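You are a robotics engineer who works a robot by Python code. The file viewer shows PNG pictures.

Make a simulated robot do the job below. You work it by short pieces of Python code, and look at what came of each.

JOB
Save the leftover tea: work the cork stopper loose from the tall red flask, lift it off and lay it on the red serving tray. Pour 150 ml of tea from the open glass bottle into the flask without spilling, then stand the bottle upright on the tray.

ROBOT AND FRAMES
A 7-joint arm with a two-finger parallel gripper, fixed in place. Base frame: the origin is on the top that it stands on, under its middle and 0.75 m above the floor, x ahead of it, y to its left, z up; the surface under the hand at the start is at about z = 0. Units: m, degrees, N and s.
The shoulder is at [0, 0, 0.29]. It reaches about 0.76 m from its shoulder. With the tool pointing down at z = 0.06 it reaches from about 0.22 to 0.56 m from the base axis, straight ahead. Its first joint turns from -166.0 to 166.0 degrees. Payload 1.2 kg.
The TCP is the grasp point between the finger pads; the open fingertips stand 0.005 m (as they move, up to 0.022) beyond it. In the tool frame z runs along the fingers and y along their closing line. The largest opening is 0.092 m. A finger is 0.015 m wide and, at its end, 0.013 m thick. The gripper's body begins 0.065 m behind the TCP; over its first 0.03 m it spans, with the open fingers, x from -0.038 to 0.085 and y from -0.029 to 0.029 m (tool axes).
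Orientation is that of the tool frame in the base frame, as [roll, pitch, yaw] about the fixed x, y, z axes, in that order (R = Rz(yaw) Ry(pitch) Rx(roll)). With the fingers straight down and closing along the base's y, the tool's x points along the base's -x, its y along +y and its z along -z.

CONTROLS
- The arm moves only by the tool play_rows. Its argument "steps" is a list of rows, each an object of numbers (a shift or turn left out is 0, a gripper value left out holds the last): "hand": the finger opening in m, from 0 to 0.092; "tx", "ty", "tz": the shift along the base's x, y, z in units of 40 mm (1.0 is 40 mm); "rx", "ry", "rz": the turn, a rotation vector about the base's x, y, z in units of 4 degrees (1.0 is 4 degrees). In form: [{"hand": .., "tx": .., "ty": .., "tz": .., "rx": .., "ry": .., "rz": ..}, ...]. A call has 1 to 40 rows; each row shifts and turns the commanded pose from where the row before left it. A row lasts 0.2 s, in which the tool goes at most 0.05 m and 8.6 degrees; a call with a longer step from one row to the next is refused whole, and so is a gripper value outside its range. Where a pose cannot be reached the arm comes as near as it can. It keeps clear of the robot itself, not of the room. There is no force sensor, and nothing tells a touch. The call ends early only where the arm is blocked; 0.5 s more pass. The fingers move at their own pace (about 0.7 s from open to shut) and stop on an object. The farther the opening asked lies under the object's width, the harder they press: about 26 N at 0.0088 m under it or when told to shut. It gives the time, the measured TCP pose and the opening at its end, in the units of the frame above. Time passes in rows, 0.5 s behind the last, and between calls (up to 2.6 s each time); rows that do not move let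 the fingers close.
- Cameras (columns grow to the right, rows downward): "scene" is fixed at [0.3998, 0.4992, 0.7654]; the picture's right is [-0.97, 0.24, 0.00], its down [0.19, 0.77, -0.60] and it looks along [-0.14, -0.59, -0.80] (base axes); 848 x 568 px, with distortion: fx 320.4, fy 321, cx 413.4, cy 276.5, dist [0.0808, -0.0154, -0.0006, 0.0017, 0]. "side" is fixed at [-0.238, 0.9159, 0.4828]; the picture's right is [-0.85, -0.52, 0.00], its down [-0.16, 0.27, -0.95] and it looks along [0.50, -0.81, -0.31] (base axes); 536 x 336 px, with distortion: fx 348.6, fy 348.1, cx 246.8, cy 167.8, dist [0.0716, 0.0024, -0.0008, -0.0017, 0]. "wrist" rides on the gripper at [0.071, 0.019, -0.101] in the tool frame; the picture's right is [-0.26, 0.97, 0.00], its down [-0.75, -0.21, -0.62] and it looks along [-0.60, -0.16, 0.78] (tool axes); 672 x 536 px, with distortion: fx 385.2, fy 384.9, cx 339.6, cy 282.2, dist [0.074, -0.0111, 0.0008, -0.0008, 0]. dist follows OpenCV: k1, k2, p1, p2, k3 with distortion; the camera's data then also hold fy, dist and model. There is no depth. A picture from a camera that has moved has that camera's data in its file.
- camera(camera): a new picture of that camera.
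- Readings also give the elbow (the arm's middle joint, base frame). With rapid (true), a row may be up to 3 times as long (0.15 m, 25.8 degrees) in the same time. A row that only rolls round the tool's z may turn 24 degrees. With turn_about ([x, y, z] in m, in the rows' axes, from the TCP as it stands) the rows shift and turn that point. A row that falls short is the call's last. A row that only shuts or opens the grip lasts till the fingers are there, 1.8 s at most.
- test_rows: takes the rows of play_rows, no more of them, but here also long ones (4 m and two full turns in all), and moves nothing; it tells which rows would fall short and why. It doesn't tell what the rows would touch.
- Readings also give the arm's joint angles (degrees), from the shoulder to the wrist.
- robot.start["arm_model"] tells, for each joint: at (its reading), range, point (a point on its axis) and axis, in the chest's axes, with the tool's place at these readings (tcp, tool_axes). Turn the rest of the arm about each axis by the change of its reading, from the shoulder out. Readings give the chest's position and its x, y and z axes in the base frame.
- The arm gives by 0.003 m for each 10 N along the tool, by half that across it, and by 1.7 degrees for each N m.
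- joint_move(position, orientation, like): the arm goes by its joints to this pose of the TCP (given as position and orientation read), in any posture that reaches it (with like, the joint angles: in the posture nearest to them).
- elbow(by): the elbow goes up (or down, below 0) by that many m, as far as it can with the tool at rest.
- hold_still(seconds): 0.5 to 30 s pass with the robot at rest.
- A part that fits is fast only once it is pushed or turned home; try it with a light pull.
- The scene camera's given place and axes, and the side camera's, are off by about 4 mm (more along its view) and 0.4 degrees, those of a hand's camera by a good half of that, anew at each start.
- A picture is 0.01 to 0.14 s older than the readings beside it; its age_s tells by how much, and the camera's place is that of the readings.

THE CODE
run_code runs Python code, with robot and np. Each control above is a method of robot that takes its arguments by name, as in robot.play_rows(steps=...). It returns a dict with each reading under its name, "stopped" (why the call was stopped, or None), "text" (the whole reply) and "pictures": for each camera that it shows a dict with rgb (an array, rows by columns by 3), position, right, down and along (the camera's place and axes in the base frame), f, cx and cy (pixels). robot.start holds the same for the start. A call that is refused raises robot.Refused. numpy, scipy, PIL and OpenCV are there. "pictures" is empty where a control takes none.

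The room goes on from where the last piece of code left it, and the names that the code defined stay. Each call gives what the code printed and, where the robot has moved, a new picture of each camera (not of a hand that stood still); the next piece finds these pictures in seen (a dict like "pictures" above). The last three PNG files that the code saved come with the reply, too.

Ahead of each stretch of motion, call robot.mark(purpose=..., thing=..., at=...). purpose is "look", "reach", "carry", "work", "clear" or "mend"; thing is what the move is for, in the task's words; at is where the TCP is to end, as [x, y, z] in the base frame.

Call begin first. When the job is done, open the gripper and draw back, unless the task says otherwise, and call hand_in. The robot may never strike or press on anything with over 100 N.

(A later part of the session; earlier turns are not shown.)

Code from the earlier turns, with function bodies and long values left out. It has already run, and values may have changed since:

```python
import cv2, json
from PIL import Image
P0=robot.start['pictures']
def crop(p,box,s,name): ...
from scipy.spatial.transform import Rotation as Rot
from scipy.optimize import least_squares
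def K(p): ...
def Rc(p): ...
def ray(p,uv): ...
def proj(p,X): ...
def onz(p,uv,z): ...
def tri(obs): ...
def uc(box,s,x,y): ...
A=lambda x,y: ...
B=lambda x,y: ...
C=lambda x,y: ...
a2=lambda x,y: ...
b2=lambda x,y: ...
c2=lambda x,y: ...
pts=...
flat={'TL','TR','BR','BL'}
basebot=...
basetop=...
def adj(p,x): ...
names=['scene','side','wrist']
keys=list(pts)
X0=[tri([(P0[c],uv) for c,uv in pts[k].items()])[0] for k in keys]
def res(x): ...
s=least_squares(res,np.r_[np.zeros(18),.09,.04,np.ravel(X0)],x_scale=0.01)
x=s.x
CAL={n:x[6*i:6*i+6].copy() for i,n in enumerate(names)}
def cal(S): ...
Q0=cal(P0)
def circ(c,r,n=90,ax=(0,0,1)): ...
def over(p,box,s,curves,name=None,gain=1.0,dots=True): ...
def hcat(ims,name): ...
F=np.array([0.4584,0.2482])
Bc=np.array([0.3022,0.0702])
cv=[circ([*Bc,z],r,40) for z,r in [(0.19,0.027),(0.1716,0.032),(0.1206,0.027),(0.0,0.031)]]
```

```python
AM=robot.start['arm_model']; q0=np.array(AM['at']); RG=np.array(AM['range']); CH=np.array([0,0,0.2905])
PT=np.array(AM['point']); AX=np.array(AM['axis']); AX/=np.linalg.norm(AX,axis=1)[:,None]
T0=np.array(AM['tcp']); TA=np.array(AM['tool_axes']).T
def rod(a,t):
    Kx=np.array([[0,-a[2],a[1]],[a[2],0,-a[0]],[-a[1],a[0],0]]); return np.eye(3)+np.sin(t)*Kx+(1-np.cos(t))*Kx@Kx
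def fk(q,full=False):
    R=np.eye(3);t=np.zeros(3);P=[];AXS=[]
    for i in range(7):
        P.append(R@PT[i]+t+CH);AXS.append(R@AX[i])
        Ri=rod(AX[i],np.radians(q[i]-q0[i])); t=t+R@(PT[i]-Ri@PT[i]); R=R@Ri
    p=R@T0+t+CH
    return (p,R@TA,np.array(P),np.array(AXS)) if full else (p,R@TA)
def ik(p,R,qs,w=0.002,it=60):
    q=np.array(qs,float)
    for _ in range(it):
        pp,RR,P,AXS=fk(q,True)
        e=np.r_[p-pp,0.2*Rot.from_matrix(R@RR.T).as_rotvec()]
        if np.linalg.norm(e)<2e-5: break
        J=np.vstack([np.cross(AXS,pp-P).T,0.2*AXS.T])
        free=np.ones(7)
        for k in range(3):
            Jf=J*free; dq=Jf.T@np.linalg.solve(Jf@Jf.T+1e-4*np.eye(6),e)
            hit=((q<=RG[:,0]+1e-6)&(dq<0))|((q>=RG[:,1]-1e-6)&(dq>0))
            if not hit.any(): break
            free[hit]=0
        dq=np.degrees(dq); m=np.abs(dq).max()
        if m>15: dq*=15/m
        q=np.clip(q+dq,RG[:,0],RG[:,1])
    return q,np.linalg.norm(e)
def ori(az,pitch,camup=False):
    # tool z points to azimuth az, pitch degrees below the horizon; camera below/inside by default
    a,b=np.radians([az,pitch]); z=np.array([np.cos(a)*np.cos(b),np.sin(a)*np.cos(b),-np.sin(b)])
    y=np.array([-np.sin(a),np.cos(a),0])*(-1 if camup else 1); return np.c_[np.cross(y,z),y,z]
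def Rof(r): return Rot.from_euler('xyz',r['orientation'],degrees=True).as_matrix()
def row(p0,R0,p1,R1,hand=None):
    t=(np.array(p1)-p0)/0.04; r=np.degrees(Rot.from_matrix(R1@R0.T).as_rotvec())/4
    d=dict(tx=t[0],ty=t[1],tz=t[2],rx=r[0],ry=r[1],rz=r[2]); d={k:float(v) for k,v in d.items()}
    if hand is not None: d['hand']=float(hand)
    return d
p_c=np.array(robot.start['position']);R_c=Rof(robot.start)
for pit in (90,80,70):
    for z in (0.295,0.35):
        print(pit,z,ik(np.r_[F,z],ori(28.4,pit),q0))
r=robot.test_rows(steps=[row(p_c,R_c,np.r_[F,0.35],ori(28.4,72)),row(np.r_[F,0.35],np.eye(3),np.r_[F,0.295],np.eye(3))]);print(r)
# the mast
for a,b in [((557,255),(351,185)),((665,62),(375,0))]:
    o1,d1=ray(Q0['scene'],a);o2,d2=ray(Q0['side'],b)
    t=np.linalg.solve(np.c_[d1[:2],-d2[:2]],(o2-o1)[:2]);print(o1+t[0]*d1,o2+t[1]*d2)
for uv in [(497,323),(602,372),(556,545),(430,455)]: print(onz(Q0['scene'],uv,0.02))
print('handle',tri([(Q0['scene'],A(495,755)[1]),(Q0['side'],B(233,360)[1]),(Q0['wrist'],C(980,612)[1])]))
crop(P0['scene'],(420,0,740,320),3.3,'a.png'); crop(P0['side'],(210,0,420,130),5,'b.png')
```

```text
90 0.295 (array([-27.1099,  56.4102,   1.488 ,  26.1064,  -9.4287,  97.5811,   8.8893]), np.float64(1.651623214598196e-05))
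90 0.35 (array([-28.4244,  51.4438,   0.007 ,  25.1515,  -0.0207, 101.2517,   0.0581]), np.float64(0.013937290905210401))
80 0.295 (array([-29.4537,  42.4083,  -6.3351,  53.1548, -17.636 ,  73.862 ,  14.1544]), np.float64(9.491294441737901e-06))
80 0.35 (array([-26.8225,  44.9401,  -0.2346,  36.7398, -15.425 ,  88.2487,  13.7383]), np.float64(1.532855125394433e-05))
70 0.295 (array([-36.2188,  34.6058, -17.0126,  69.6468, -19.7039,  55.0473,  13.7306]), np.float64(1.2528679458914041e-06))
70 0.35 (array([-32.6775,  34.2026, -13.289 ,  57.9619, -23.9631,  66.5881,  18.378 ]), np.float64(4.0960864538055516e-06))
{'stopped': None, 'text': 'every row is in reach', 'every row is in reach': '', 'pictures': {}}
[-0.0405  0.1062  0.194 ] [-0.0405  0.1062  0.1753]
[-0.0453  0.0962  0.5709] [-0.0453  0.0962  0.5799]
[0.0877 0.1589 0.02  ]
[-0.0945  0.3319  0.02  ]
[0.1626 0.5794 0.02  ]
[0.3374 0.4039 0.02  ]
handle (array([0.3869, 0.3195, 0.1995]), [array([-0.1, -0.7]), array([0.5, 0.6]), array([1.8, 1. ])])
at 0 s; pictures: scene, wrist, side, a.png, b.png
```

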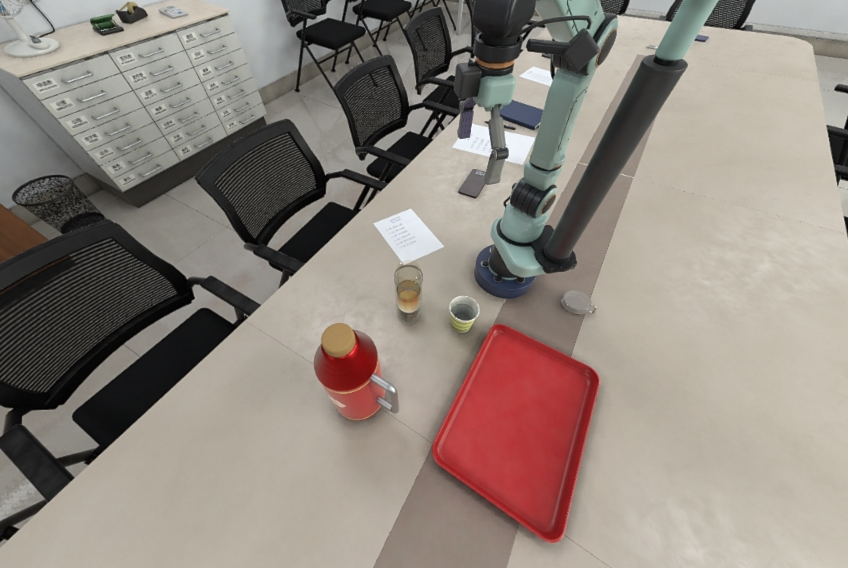

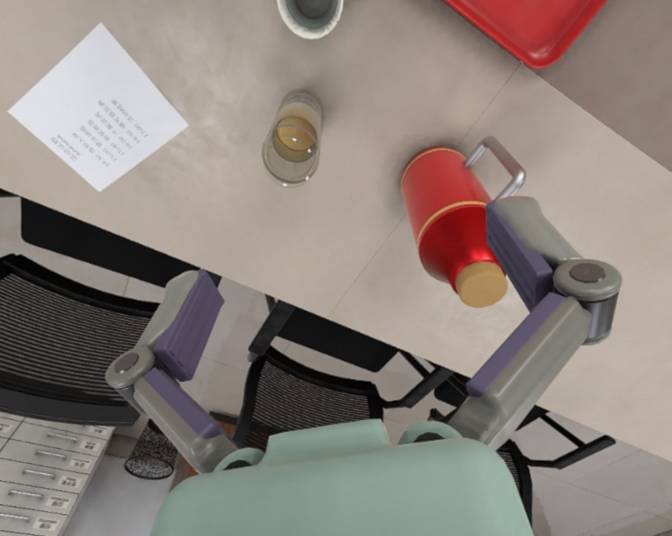

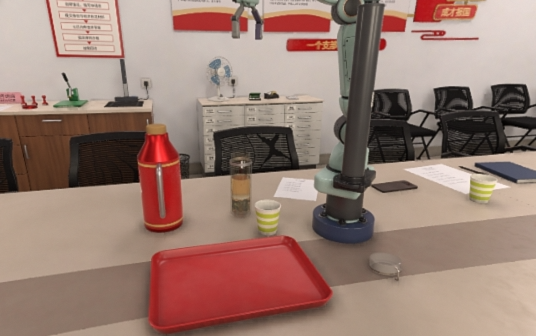

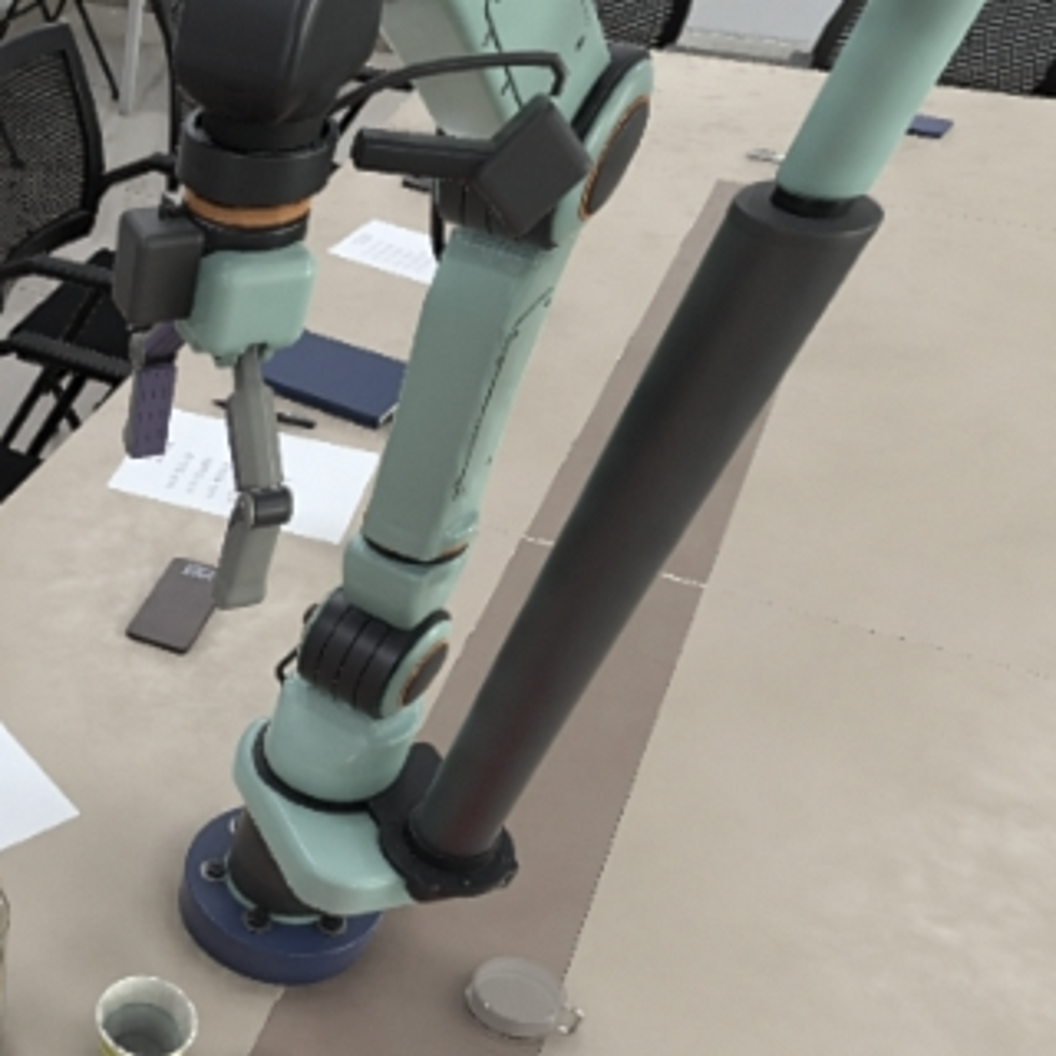

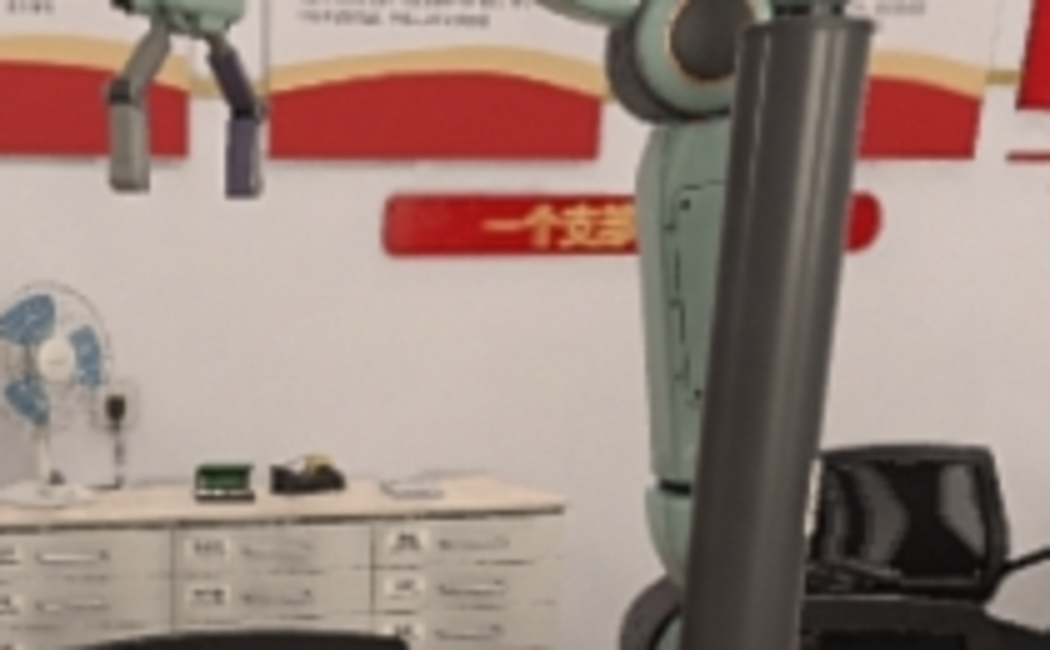

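```python
# camera housing extent in tool frame
pc=np.array(P0['wrist']['position'])
for xy in [(540,95),(592,165),(530,240),(470,185),(355,148)]:
    o,d=ray(Q0['scene'],uc((420,0),3.3,*xy)); X=o+d*((pc[1]+0.02-o[1])/d[1]); print('housing',R_c.T@(X-p_c))
print('lens px',(proj(Q0['scene'],pc)[0]-[420,0])*3.3)
rng=np.random.default_rng(0)
def best_ik(p,R,n=8):
    best=None
    for i in range(n):
        az=np.degrees(np.arctan2(p[1],p[0]))
        qs=np.array([-az+rng.uniform(-50,70),rng.uniform(10,70),rng.uniform(-60,60),rng.uniform(60,130),rng.uniform(-50,50),rng.uniform(-70,30),rng.uniform(-150,150)])
        q,e=ik(p,R,qs,it=40)
        if e<1e-3:
            m=np.min(np.minimum(q-RG[:,0],RG[:,1]-q))
            if fk(q,True)[2][3][2]>0.25 and (best is None or m>best[0]): best=(m,q)
    return best
for camup in (False,True):
  for pit in (0,15,30):
    for az in (13,30,45,60,75):
        b=best_ik(np.r_[Bc,0.105],ori(az,pit,camup))
        print(camup,pit,az,None if b is None else (round(b[0]),np.round(b[1]),np.round(fk(b[1],True)[2][[3,5]],2).ravel()))
```

```text
housing [ 0.0595  0.0404 -0.1345]
housing [ 0.0845  0.0404 -0.1164]
housing [ 0.074   0.0405 -0.0991]
housing [ 0.0476  0.0404 -0.1157]
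housing [ 0.0089  0.0403 -0.1281]
lens px [484.7738 205.742 ]
False 0 13 None
False 0 30 None
False 0 45 (9, array([  68.,   91.,   23.,  138.,  -58.,   -0., -134.]), array([ 0.12, -0.26,  0.26,  0.16, -0.07,  0.1 ]))
False 0 60 (9, array([  48.,   80.,    8.,  128.,  -75.,   11., -117.]), array([ 0.2 , -0.21,  0.31,  0.2 , -0.1 ,  0.1 ]))
False 0 75 (26, array([  56.,   80.,   22.,  117.,  -58.,   29., -108.]), array([ 0.17, -0.23,  0.31,  0.25, -0.12,  0.1 ]))
False 15 13 None
False 15 30 None
False 15 45 (2, array([  81.,   90.,   43.,  145.,  -25.,  -16., -125.]), array([ 0.07, -0.28,  0.27,  0.17, -0.06,  0.16]))
False 15 60 (12, array([  41.,   66.,    4.,  135.,  -69.,    2., -112.]), array([ 0.21, -0.18,  0.38,  0.21, -0.09,  0.16]))
False 15 75 (23, array([  44.,   65.,   11.,  124.,  -60.,   19., -105.]), array([ 0.2 , -0.19,  0.39,  0.25, -0.11,  0.16]))
False 30 13 None
False 30 30 None
False 30 45 None
False 30 60 (7, array([  21.,   53.,  -13.,  140.,  -71.,   -5., -101.]), array([ 0.23, -0.09,  0.44,  0.22, -0.08,  0.2 ]))
False 30 75 (17, array([ 29.,  52.,  -1., 130., -60.,  12., -98.]), array([ 0.22, -0.12,  0.45,  0.26, -0.09,  0.2 ]))
True 0 13 None
True 0 30 None
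True 0 45 (10, array([ 58.,  88.,  15., 137., -71.,  -1.,  46.]), array([ 0.16, -0.24,  0.27,  0.16, -0.07,  0.1 ]))
True 0 60 (3, array([ 44.,  79.,   4., 127., -81.,  10.,  63.]), array([ 0.21, -0.2 ,  0.32,  0.2 , -0.1 ,  0.1 ]))
True 0 75 (20, array([ 52.,  79.,  18., 117., -64.,  28.,  73.]), array([ 0.18, -0.22,  0.32,  0.25, -0.12,  0.1 ]))
True 15 13 None
True 15 30 None
True 15 45 (2, array([ 58.,  76.,  20., 145., -58., -15.,  54.]), array([ 0.16, -0.24,  0.34,  0.17, -0.06,  0.16]))
True 15 60 (12, array([ 41.,  66.,   4., 135., -69.,   2.,  68.]), array([ 0.21, -0.18,  0.38,  0.21, -0.09,  0.16]))
True 15 75 (22, array([ 49.,  66.,  18., 125., -54.,  20.,  74.]), array([ 0.19, -0.2 ,  0.38,  0.25, -0.11,  0.16]))
True 30 13 None
True 30 30 None
True 30 45 None
True 30 60 (7, array([ 19.,  53., -15., 140., -73.,  -5.,  79.]), array([ 0.23, -0.09,  0.44,  0.22, -0.08,  0.2 ]))
True 30 75 (17, array([ 29.,  52.,  -0., 130., -59.,  12.,  82.]), array([ 0.21, -0.12,  0.45,  0.26, -0.09,  0.2 ]))
at 0 s; pictures: none, as the robot has not moved
```

```python
from scipy.spatial.transform import Slerp, RotationSpline
from scipy.interpolate import CubicSpline, PchipInterpolator
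CMD=dict(p=np.array([0.2269,0.1508,0.52]),R=np.diag([-1.,1,-1]),hand=0.092)
LAST=robot.start
def path(wps,v=0.035,w=6.0,ramp=2.5,hand=None,start=None):
    """smooth path through waypoints [(p,R)], v m/row and w deg/row at most"""
    W=[start or (CMD['p'],CMD['R'])]+[(np.array(p,float),R) for p,R in wps]
    d=[max(np.linalg.norm(b[0]-a[0])/v,np.degrees(Rot.from_matrix(b[1]@a[1].T).magnitude())/w,1e-3) for a,b in zip(W,W[1:])]
    s=np.r_[0,np.cumsum(d)]
    Pp=PchipInterpolator(s,np.array([a[0] for a in W]))
    Rs=Rot.from_matrix(np.array([a[1] for a in W])); mid=Rs[len(W)//2]
    Pr=PchipInterpolator(s,(Rs*mid.inv()).as_rotvec())
    u=np.linspace(0,s[-1],400); pp=Pp(u); rr=Rot.from_rotvec(Pr(u))*mid
    c=np.r_[0,np.cumsum(np.maximum(np.linalg.norm(np.diff(pp,axis=0),axis=1)/v,np.degrees((rr[1:]*rr[:-1].inv()).magnitude())/w)+1e-9)]
    n=int(np.ceil(c[-1]+ramp)); t=np.arange(n)+0.5
    vel=np.sin(np.pi/2*np.clip(np.minimum(t,n-t)/(ramp+1e-6),0,1))**2
    uu=np.interp(np.cumsum(vel)/vel.sum()*c[-1],c,u)
    return [(Pp(a),(Rot.from_rotvec(Pr(a))*mid).as_matrix()) for a in uu]
def rows_of(poses,hands=None):
    p,R=CMD['p'],CMD['R'];out=[]
    for i,(p1,R1) in enumerate(poses):
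        h=hands.get(i) if isinstance(hands,dict) else hands
        out.append(row(p,R,p1,R1,h));p,R=p1,R1
    return out
def play(poses,hands=None):
    global LAST
    rs=rows_of(poses,hands); assert len(rs)<=40,len(rs)
    r=robot.play_rows(steps=rs); LAST=r
    CMD['p'],CMD['R']=poses[-1]
    print('rows',len(rs),'t',r['time'],'stopped',r['stopped'],'pos',r['position'],'err mm',np.round((np.array(r['position'])-CMD['p'])*1000,1),'deg',np.round(np.degrees(Rot.from_matrix(Rof(r)@CMD['R'].T).as_rotvec()),2),'gap',r['finger_gap'],'q',r['joint angles'])
    extra=[l for l in r['text'].split('\n') if not any(l.startswith(k) for k in ('time','position','orientation','finger_gap','joint','elbow','chest'))]
    if extra: print(extra)
    return r
def test(poses): return robot.test_rows(steps=rows_of(poses))['text']
Rk=ori(28.4,76)
pre=np.r_[F,0.296]-Rk[:,2]*0.05
ps=path([(pre-Rk[:,2]*0.03+[-0.02,-0.01,0.01],Rk),(pre,Rk)])
print(test(ps))
robot.mark(purpose='reach',thing='cork stopper',at=[float(F[0]),float(F[1]),0.296])
r=play(ps,{2:0.072})
```

```text
every row is in reach
rows 12 t 3.0 stopped None pos [0.4471, 0.2427, 0.3425] err mm [-0.7  0.3 -2. ] deg [-0.09  0.18 -0.1 ] gap 0.0722 q [-29.9, 35.7, -6.3, 55.2, -16.9, 74.8, 13.8]
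at 3 s; pictures: scene, wrist, side
```

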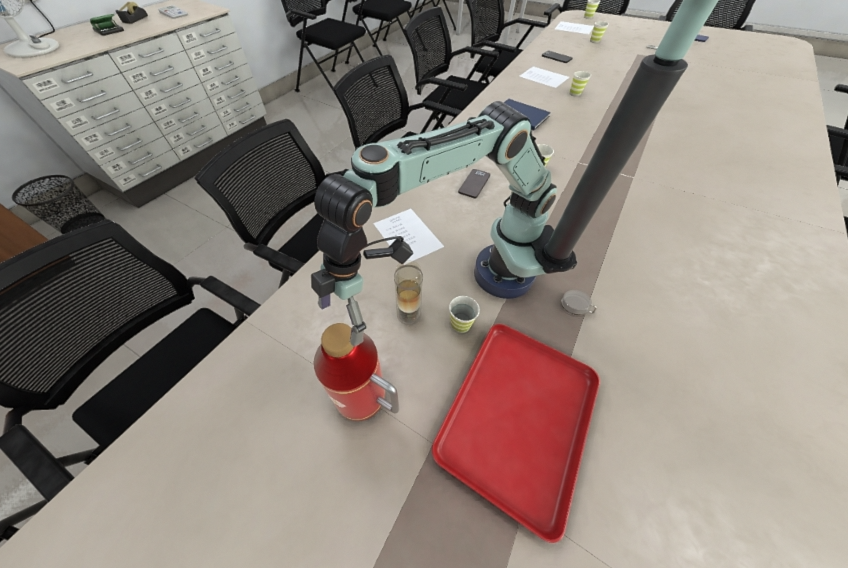

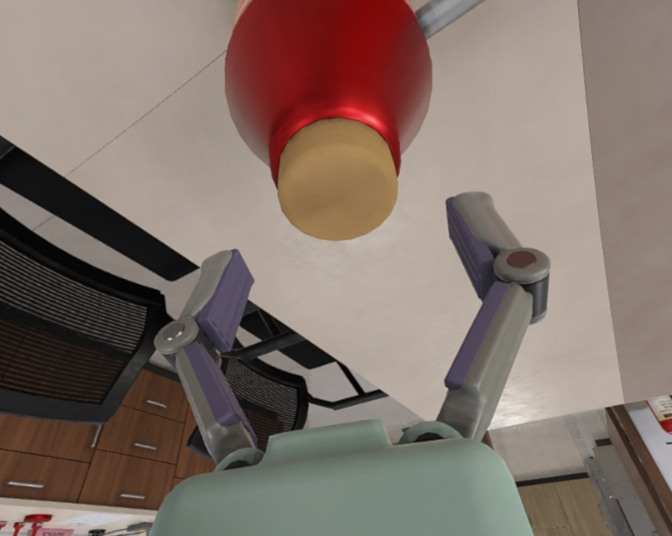

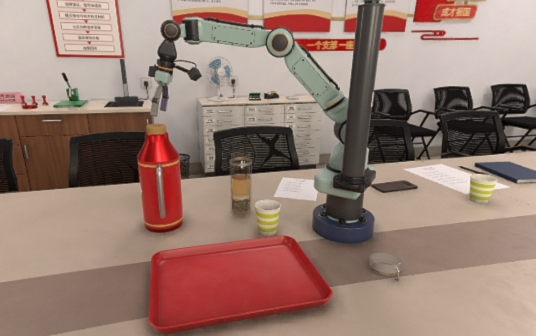

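```python
P1=dict(seen);Q1=cal(P1); r1=LAST
p1=np.array(r1['position']);R1=Rof(r1)
def tool(p,R,X): return np.array(p)+np.atleast_2d(X)@R.T
def fingers(p,R,gap,tip):
    out=[]
    for sgn in(1,-1):
        e=[[x,sgn*gap/2,tip] for x in np.linspace(-.0075,.0075,8)]+[[x,sgn*gap/2,z] for x in(-.0075,.0075) for z in np.linspace(tip-0.035,tip,12)]
        out.append(tool(p,R,e))
    return np.vstack(out)
cv=[circ([*F,z],r,70) for z,r in [(0.2945,0.0255),(0.273,0.024),(0.273,0.029),(0.21,0.055)]]+[fingers(p1,R1,0.0722,0.0135)]
over(Q1['wrist'],(180,0,560,360),3,cv,'a.png')
hcat([over(Q1['side'],(130,80,190,150),10,cv),over(Q1['scene'],(305,280,385,380),7,cv)],'b.png')
over(Q0['wrist'],(150,170,600,400),3,[fingers(p_c,R_c,0.092,0.005)],'c.png')
```

```text
at 3 s; pictures: a.png, b.png, c.png
```

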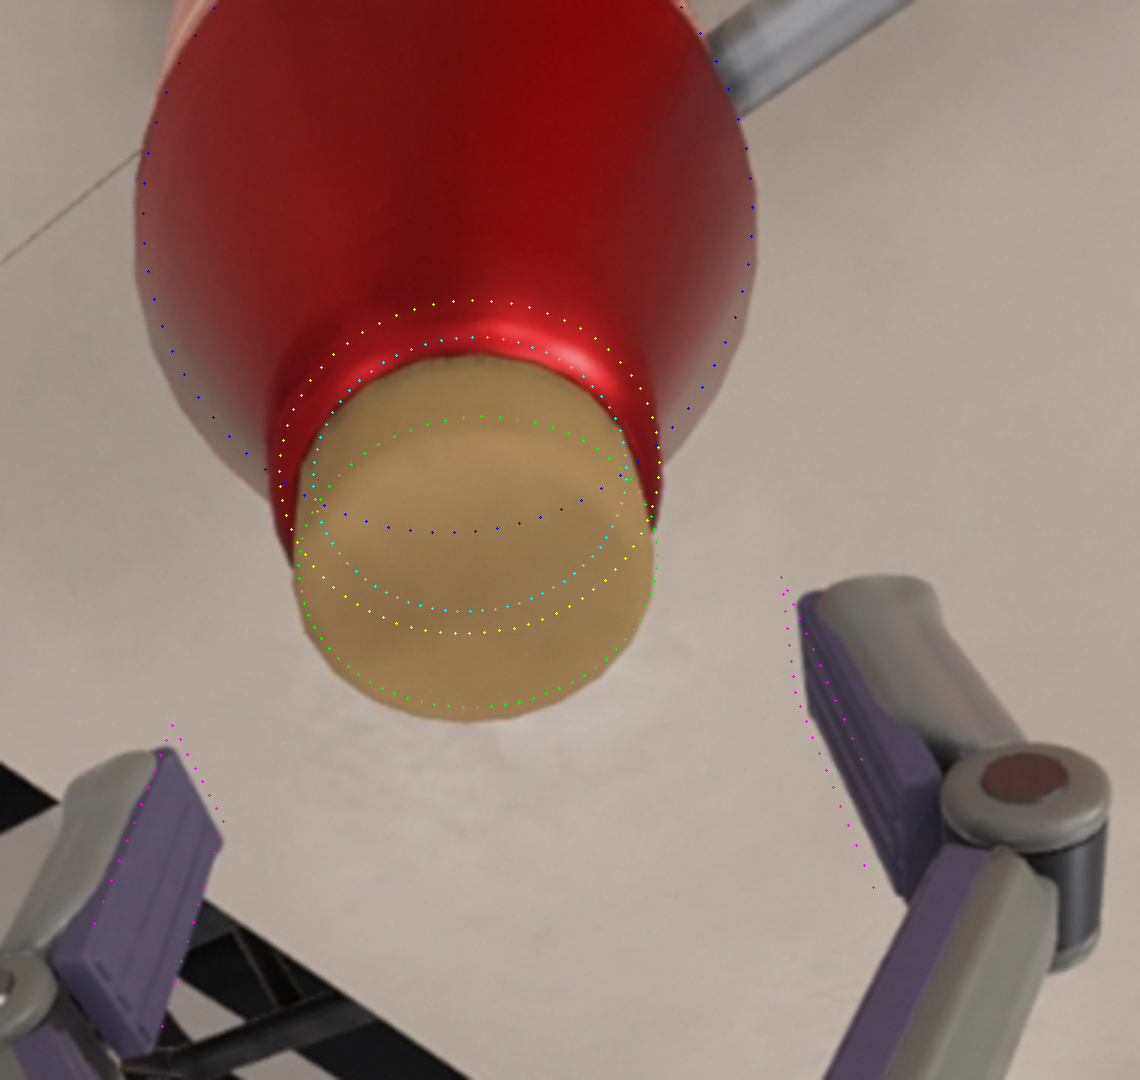

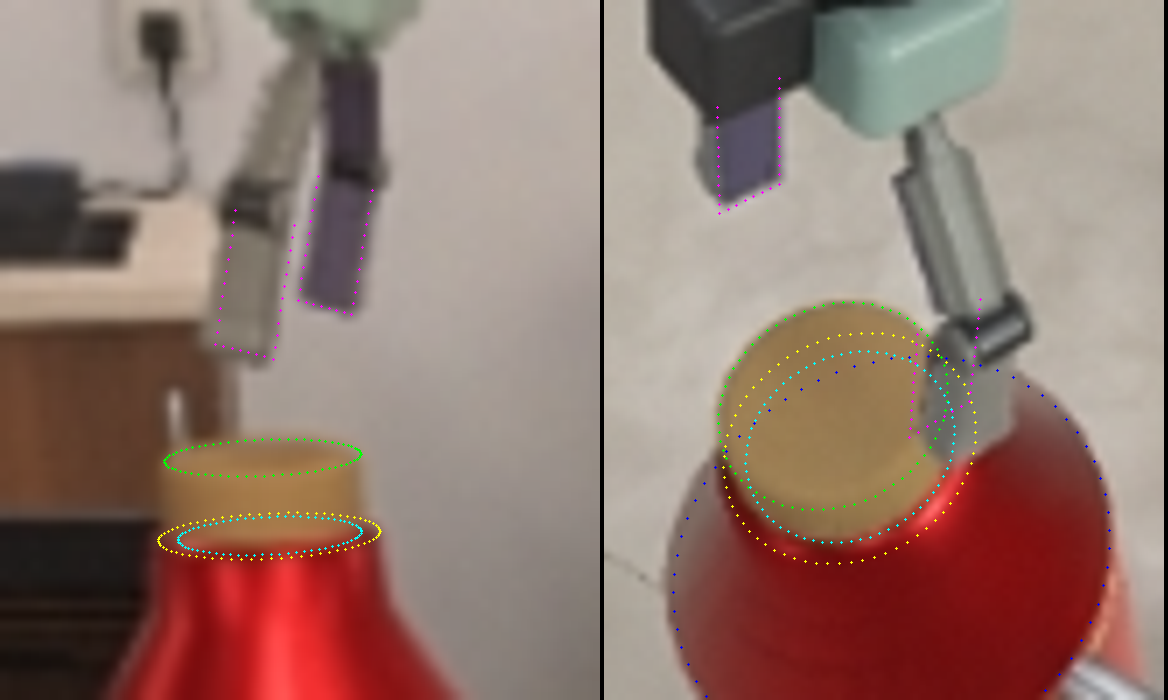

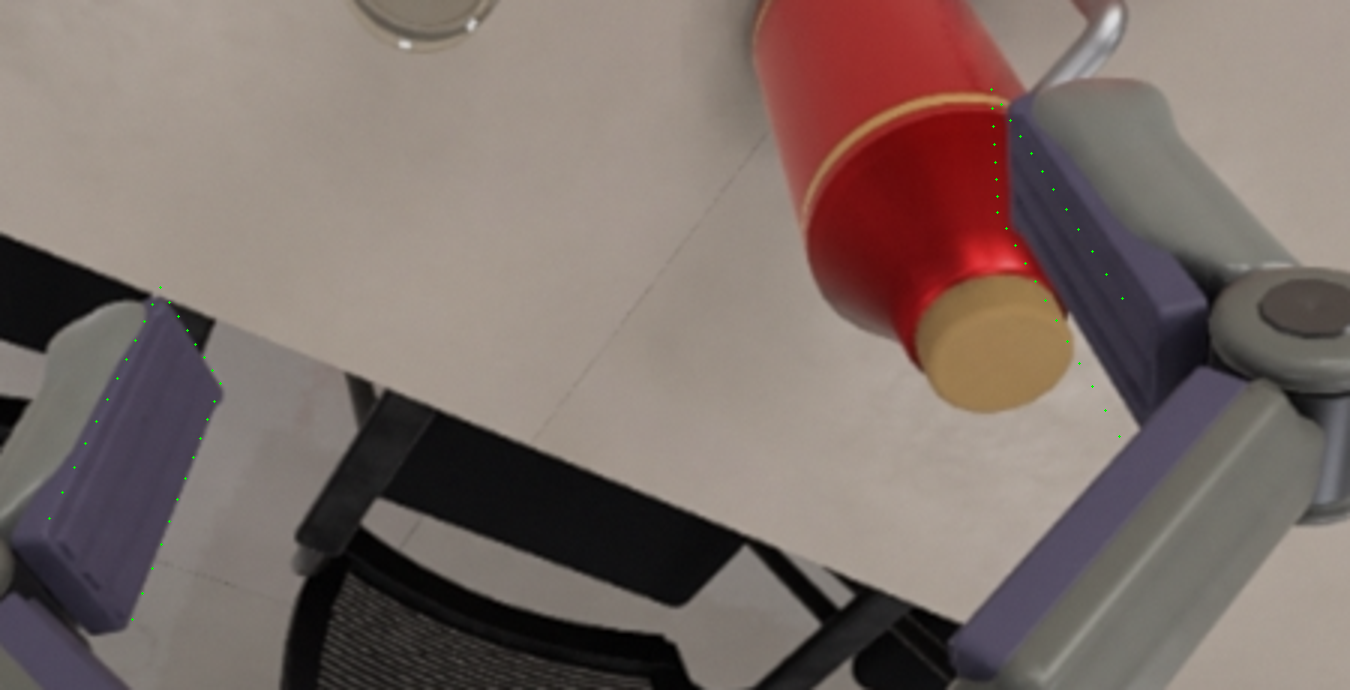

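```python
rad=np.array([np.cos(np.radians(28.4)),np.sin(np.radians(28.4)),0])
g=np.r_[F,0.2975]-0.001*rad+[0.0004,-0.0002,0]
ps=path([(g,Rk)],v=0.018,ramp=2)
n=len(ps); ps+= [ps[-1]]*3
r=play(ps,{n+1:0.038})
```

```text
rows 8 t 5.3 stopped None pos [0.4565, 0.2476, 0.2965] err mm [-1.4  0.1 -1. ] deg [-0.05  0.09 -0.1 ] gap 0.0513 q [-31.3, 38.5, -9.1, 60.4, -16.3, 66.7, 12.5]
at 5 s; pictures: scene, wrist, side
```

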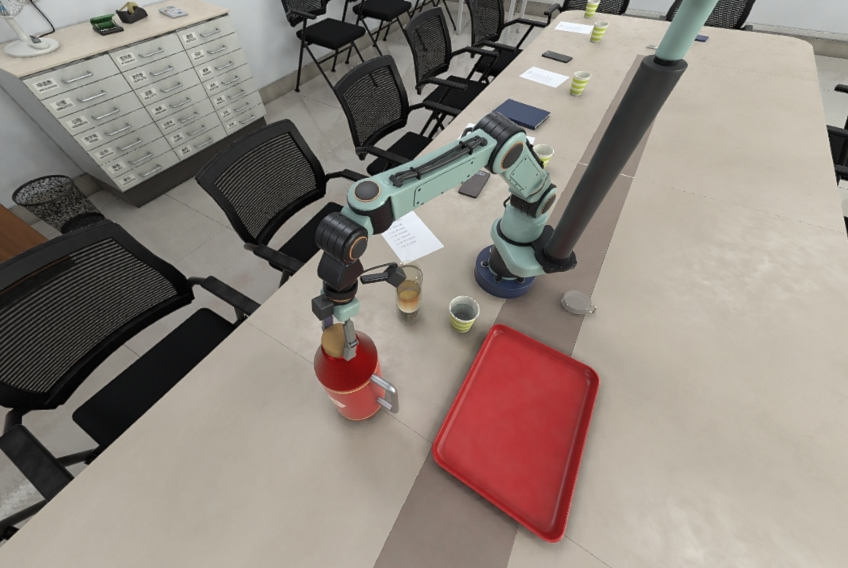

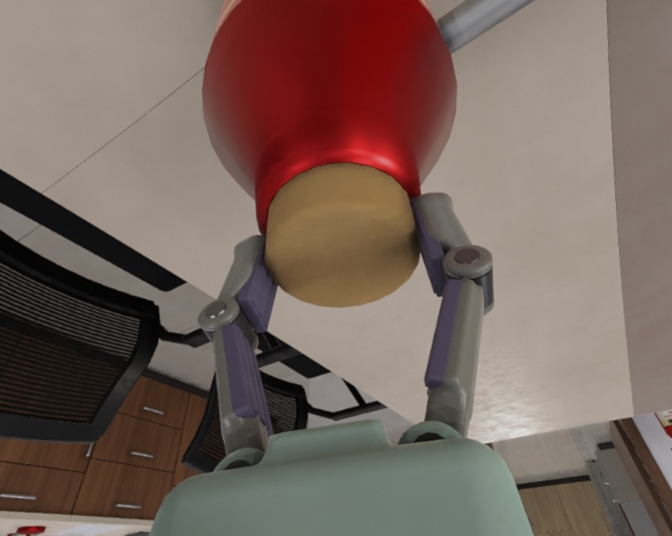

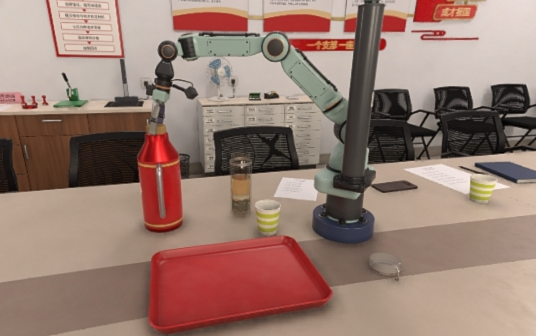

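```python
P2=dict(seen);Q2=cal(P2);r2=LAST
Fc=np.r_[F,0.285]+[0.001,0,0]
def tw(a,dz):
    Rz=Rot.from_euler('z',a,degrees=True).as_matrix()
    return (Fc+Rz@(g-Fc)+[0,0,dz],Rz@Rk)
robot.mark(purpose='work',thing='cork stopper',at=[float(g[0]),float(g[1]),0.305])
ps=[tw(a,dz) for a,dz in [(2,0.0002),(6,0.0006),(10,0.001),(14,0.0015),(16,0.002)]]
print(test(ps))
r=play(ps)
```

```text
every row is in reach
rows 5 t 6.7 stopped None pos [0.4581, 0.2463, 0.2988] err mm [-0.1 -0.8 -0.7] deg [-0.14  0.   -0.12] gap 0.0513 q [-27.3, 39.6, -6.5, 57.9, -24.9, 67.7, 2.8]
at 7 s; pictures: scene, wrist, side
```

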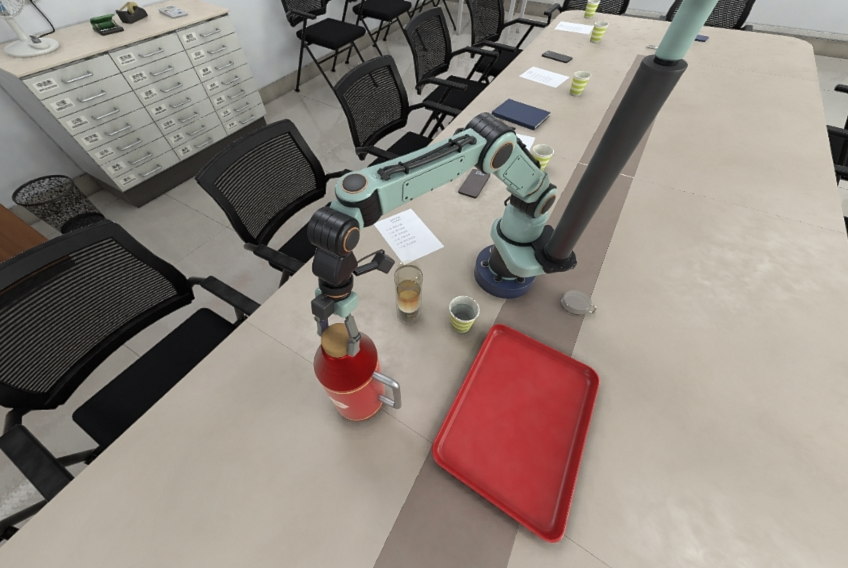

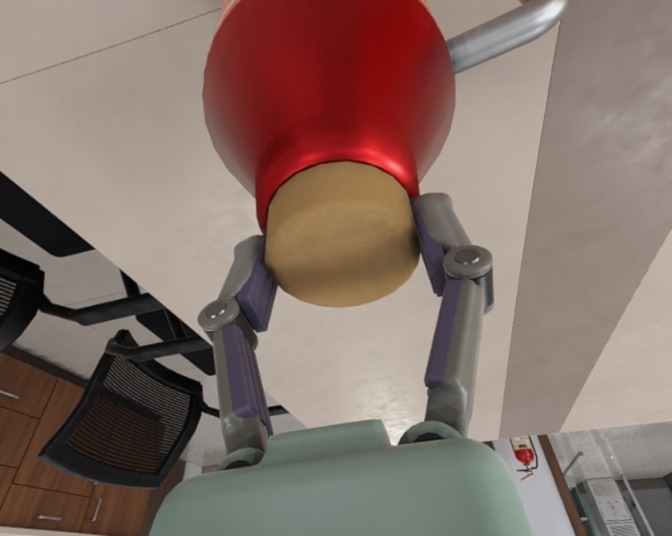

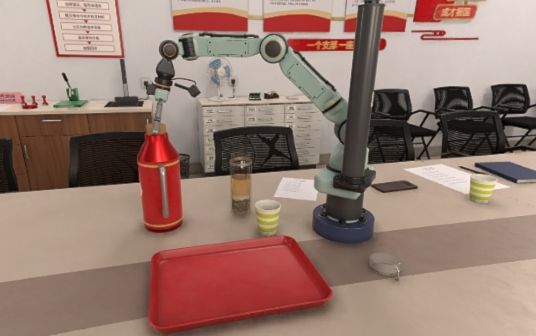

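```python
P3=dict(seen);Q3=cal(P3)
ps=[tw(a,dz) for a,dz in [(14,0.0023),(9,0.003),(3,0.004),(-3,0.005),(-8,0.006),(-10,0.007)]]
r=play(ps)
```

```text
rows 6 t 8.3 stopped None pos [0.4578, 0.2476, 0.3038] err mm [-0.  -0.2 -0.7] deg [0.06 0.13 0.22] gap 0.0513 q [-32.8, 38.5, -9.0, 58.9, -10.5, 68.8, 18.2]
at 8 s; pictures: scene, wrist, side
```

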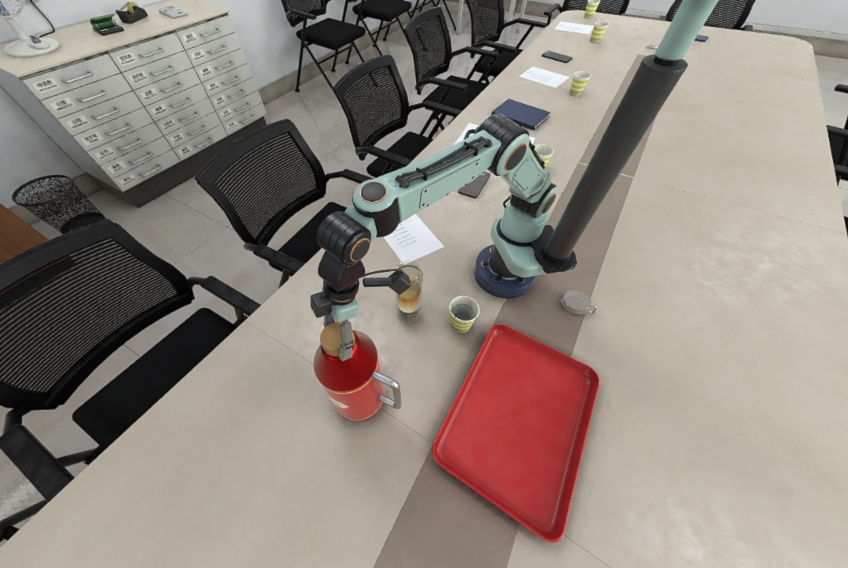

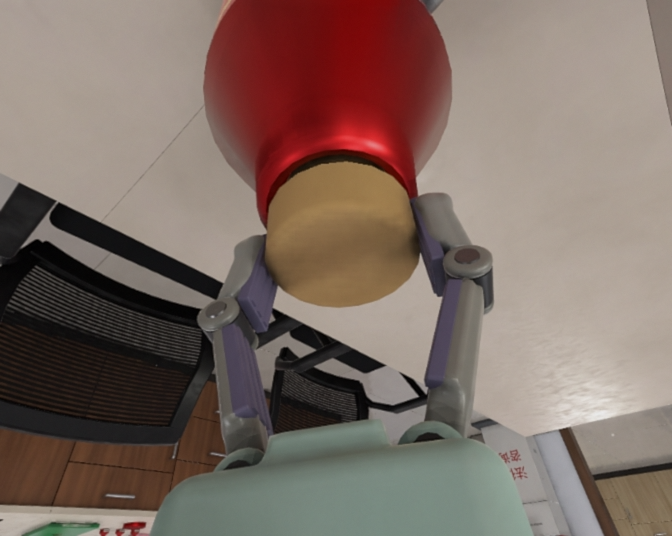

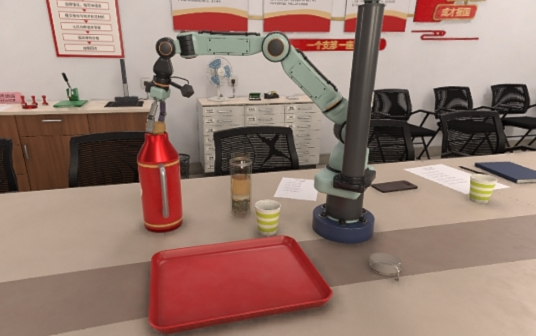

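```python
robot.mark(purpose='carry',thing='cork stopper',at=[0.458,0.248,0.355])
ps=path([tw(0,0.057)],v=0.016,ramp=2)
print(test(ps))
r=play(ps)
```

```text
every row is in reach
rows 6 t 9.9 stopped None pos [0.4594, 0.2483, 0.3538] err mm [ 1.5  0.8 -0.7] deg [-0.05  0.09 -0.4 ] gap 0.0513 q [-28.1, 39.5, -3.3, 46.4, -15.2, 79.9, 12.9]
at 10 s; pictures: scene, wrist, side
```

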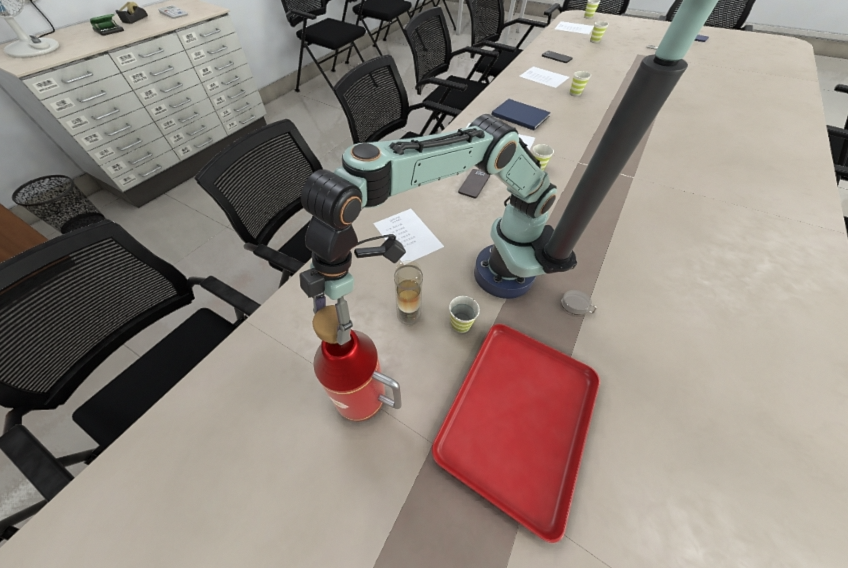

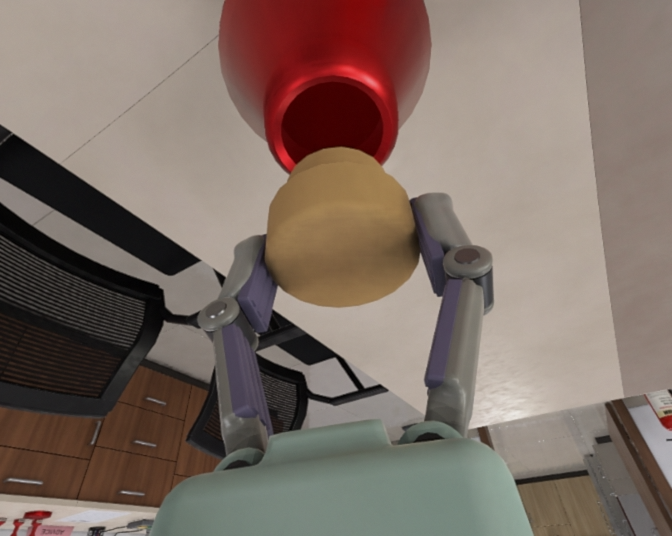

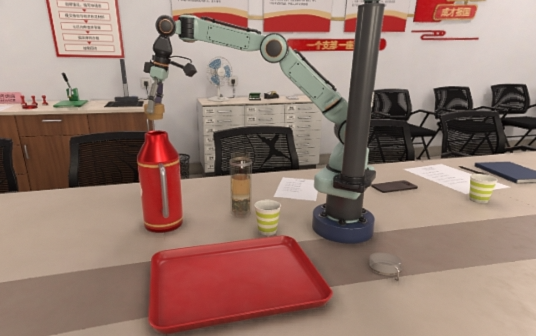

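```python
P4=dict(seen);Q4=cal(P4);r4=LAST
p4=np.array(r4['position']);R4=Rof(r4)
ck=np.array([0.4607,0.249])
cv=[circ([*ck,z],r,70) for z,r in [(0.352,0.026),(0.331,0.026),(0.310,0.0205)]]+[circ([0.4595,0.2485,z],r,70) for z,r in [(0.273,0.0235),(0.273,0.029)]]
over(Q4['wrist'],(230,40,450,320),4,cv,'a.png')
hcat([over(Q4['side'],(130,85,190,150),10,cv),over(Q4['scene'],(305,290,375,380),8,cv)],'b.png')
crop(P4['side'],(140,225,345,336),6,'c.png')
```

```text
at 10 s; pictures: a.png, b.png, c.png
```

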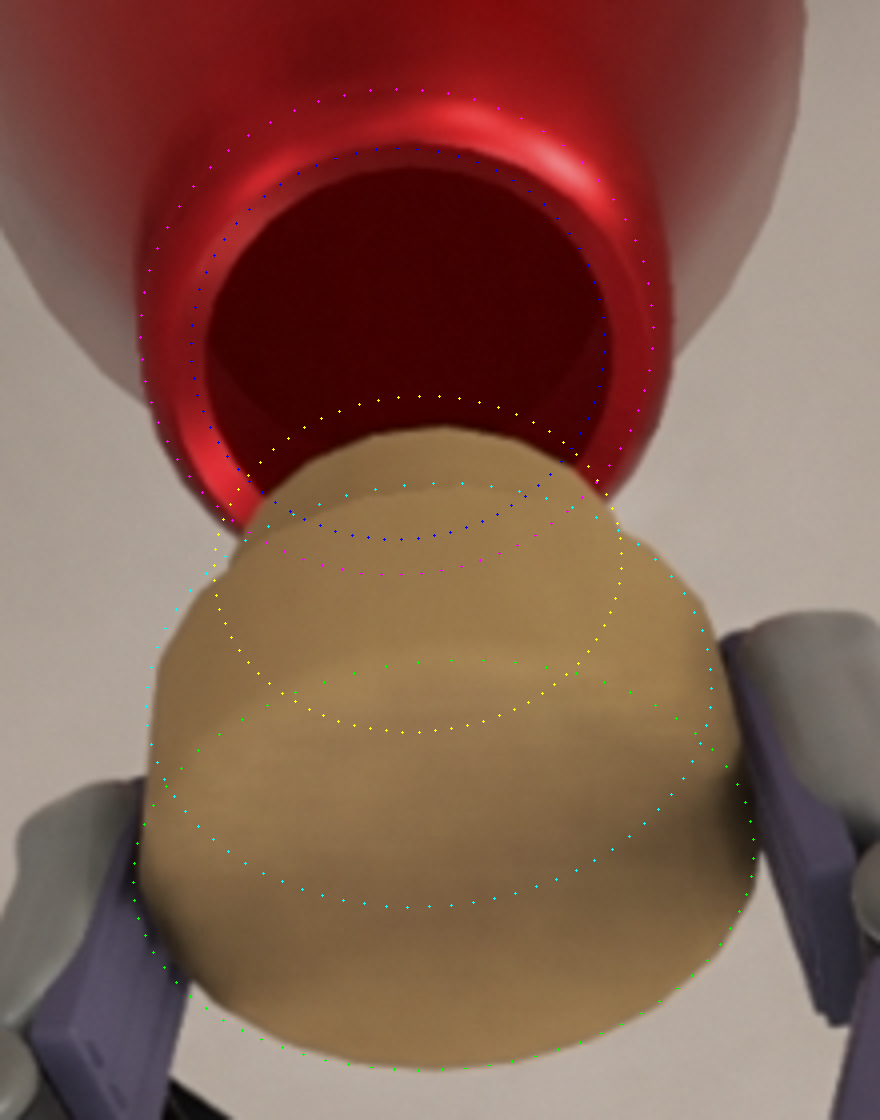

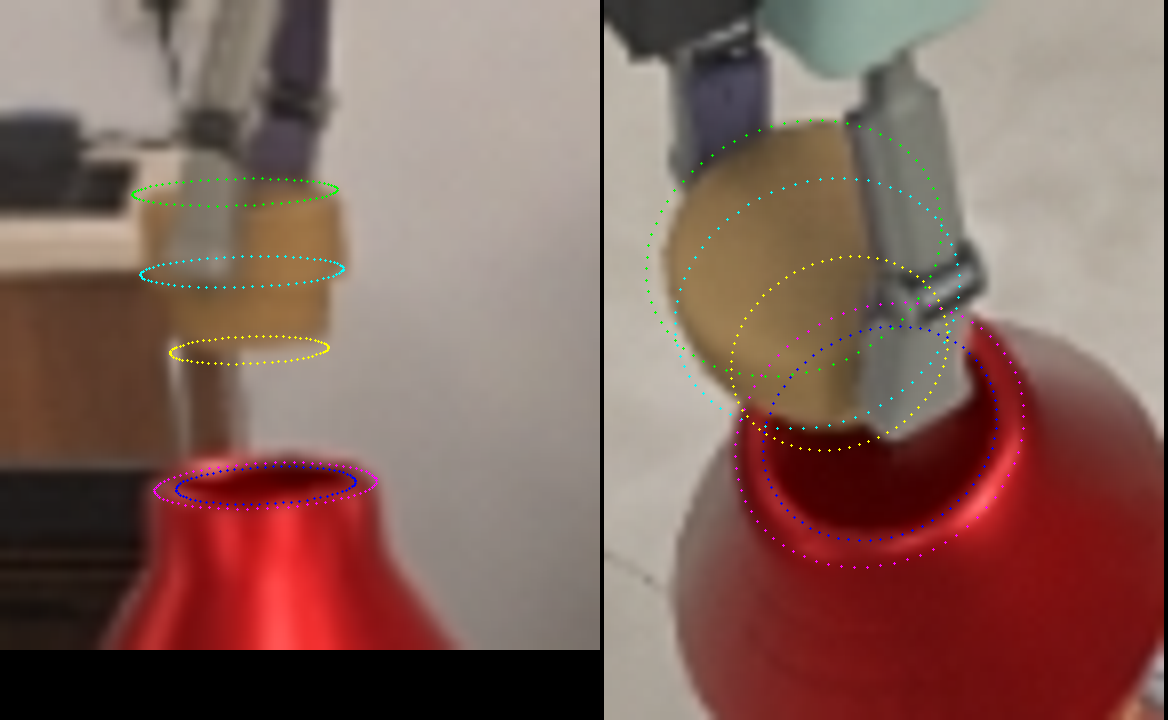

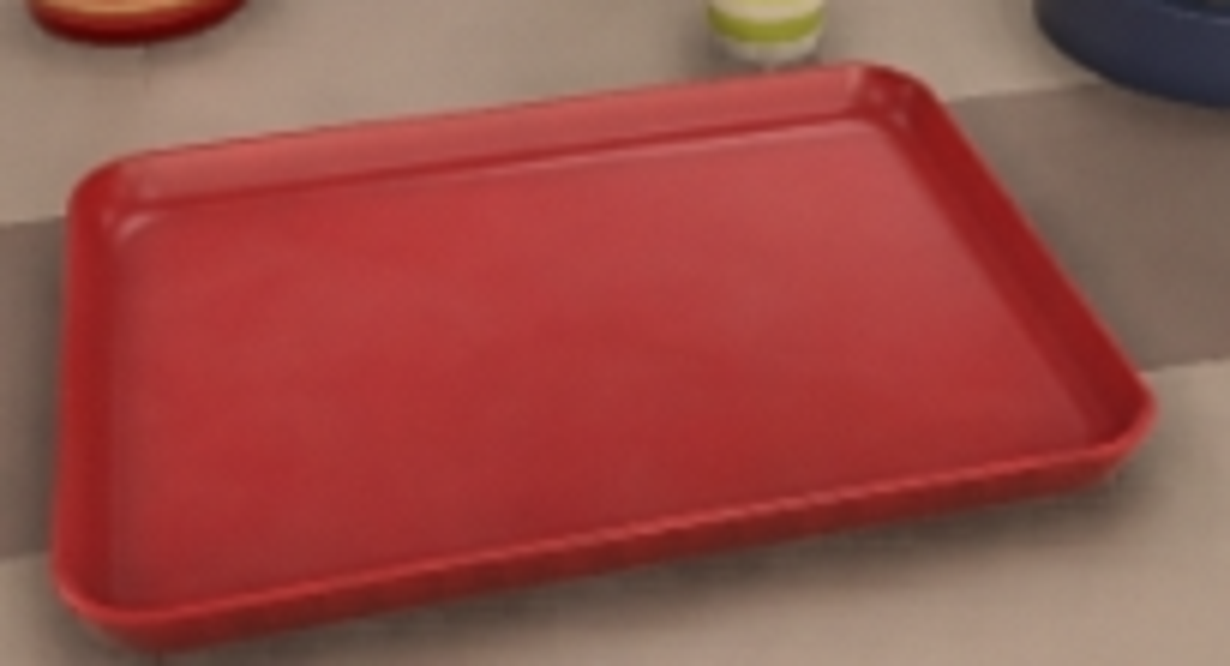

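```python
MOUTH=np.array([0.4593,0.2490,0.274])
Rt=ori(56,76)
cp=np.array([0.238,0.385,0.048])
ps=path([([0.385,0.315,0.352],ori(37,76)),([0.272,0.375,0.24],ori(52,76)),([0.238,0.385,0.09],Rt)],v=0.04,ramp=3)
ps=ps[:-2]; ps+=[(np.r_[cp[:2],z],Rt) for z in (0.08,0.066,0.056,0.0505,0.048)]
for a in ps: print(a[0])
print(test(ps))
robot.mark(purpose='carry',thing='cork stopper',at=cp.tolist())
r=play(ps)
```

```text
[0.4561 0.2494 0.3545]
[0.4425 0.2636 0.3544]
[0.4165 0.2892 0.3536]
[0.3863 0.3141 0.3521]
[0.3549 0.334  0.3408]
[0.3269 0.3495 0.3182]
[0.3023 0.362  0.2904]
[0.2813 0.3715 0.2588]
[0.2654 0.3771 0.2234]
[0.2529 0.3809 0.1865]
[0.2438 0.3835 0.1484]
[0.239  0.3848 0.1122]
[0.238 0.385 0.08 ]
[0.238 0.385 0.066]
[0.238 0.385 0.056]
[0.238  0.385  0.0505]
[0.238 0.385 0.048]
every row is in reach
rows 17 t 13.7 stopped None pos [0.2381, 0.3843, 0.047] err mm [ 0.1 -0.7 -1. ] deg [-0.08 -0.3  -0.07] gap 0.0513 q [-65.5, 50.4, -10.4, 99.2, -7.1, 16.6, 6.8]
at 14 s; pictures: scene, wrist, side
```

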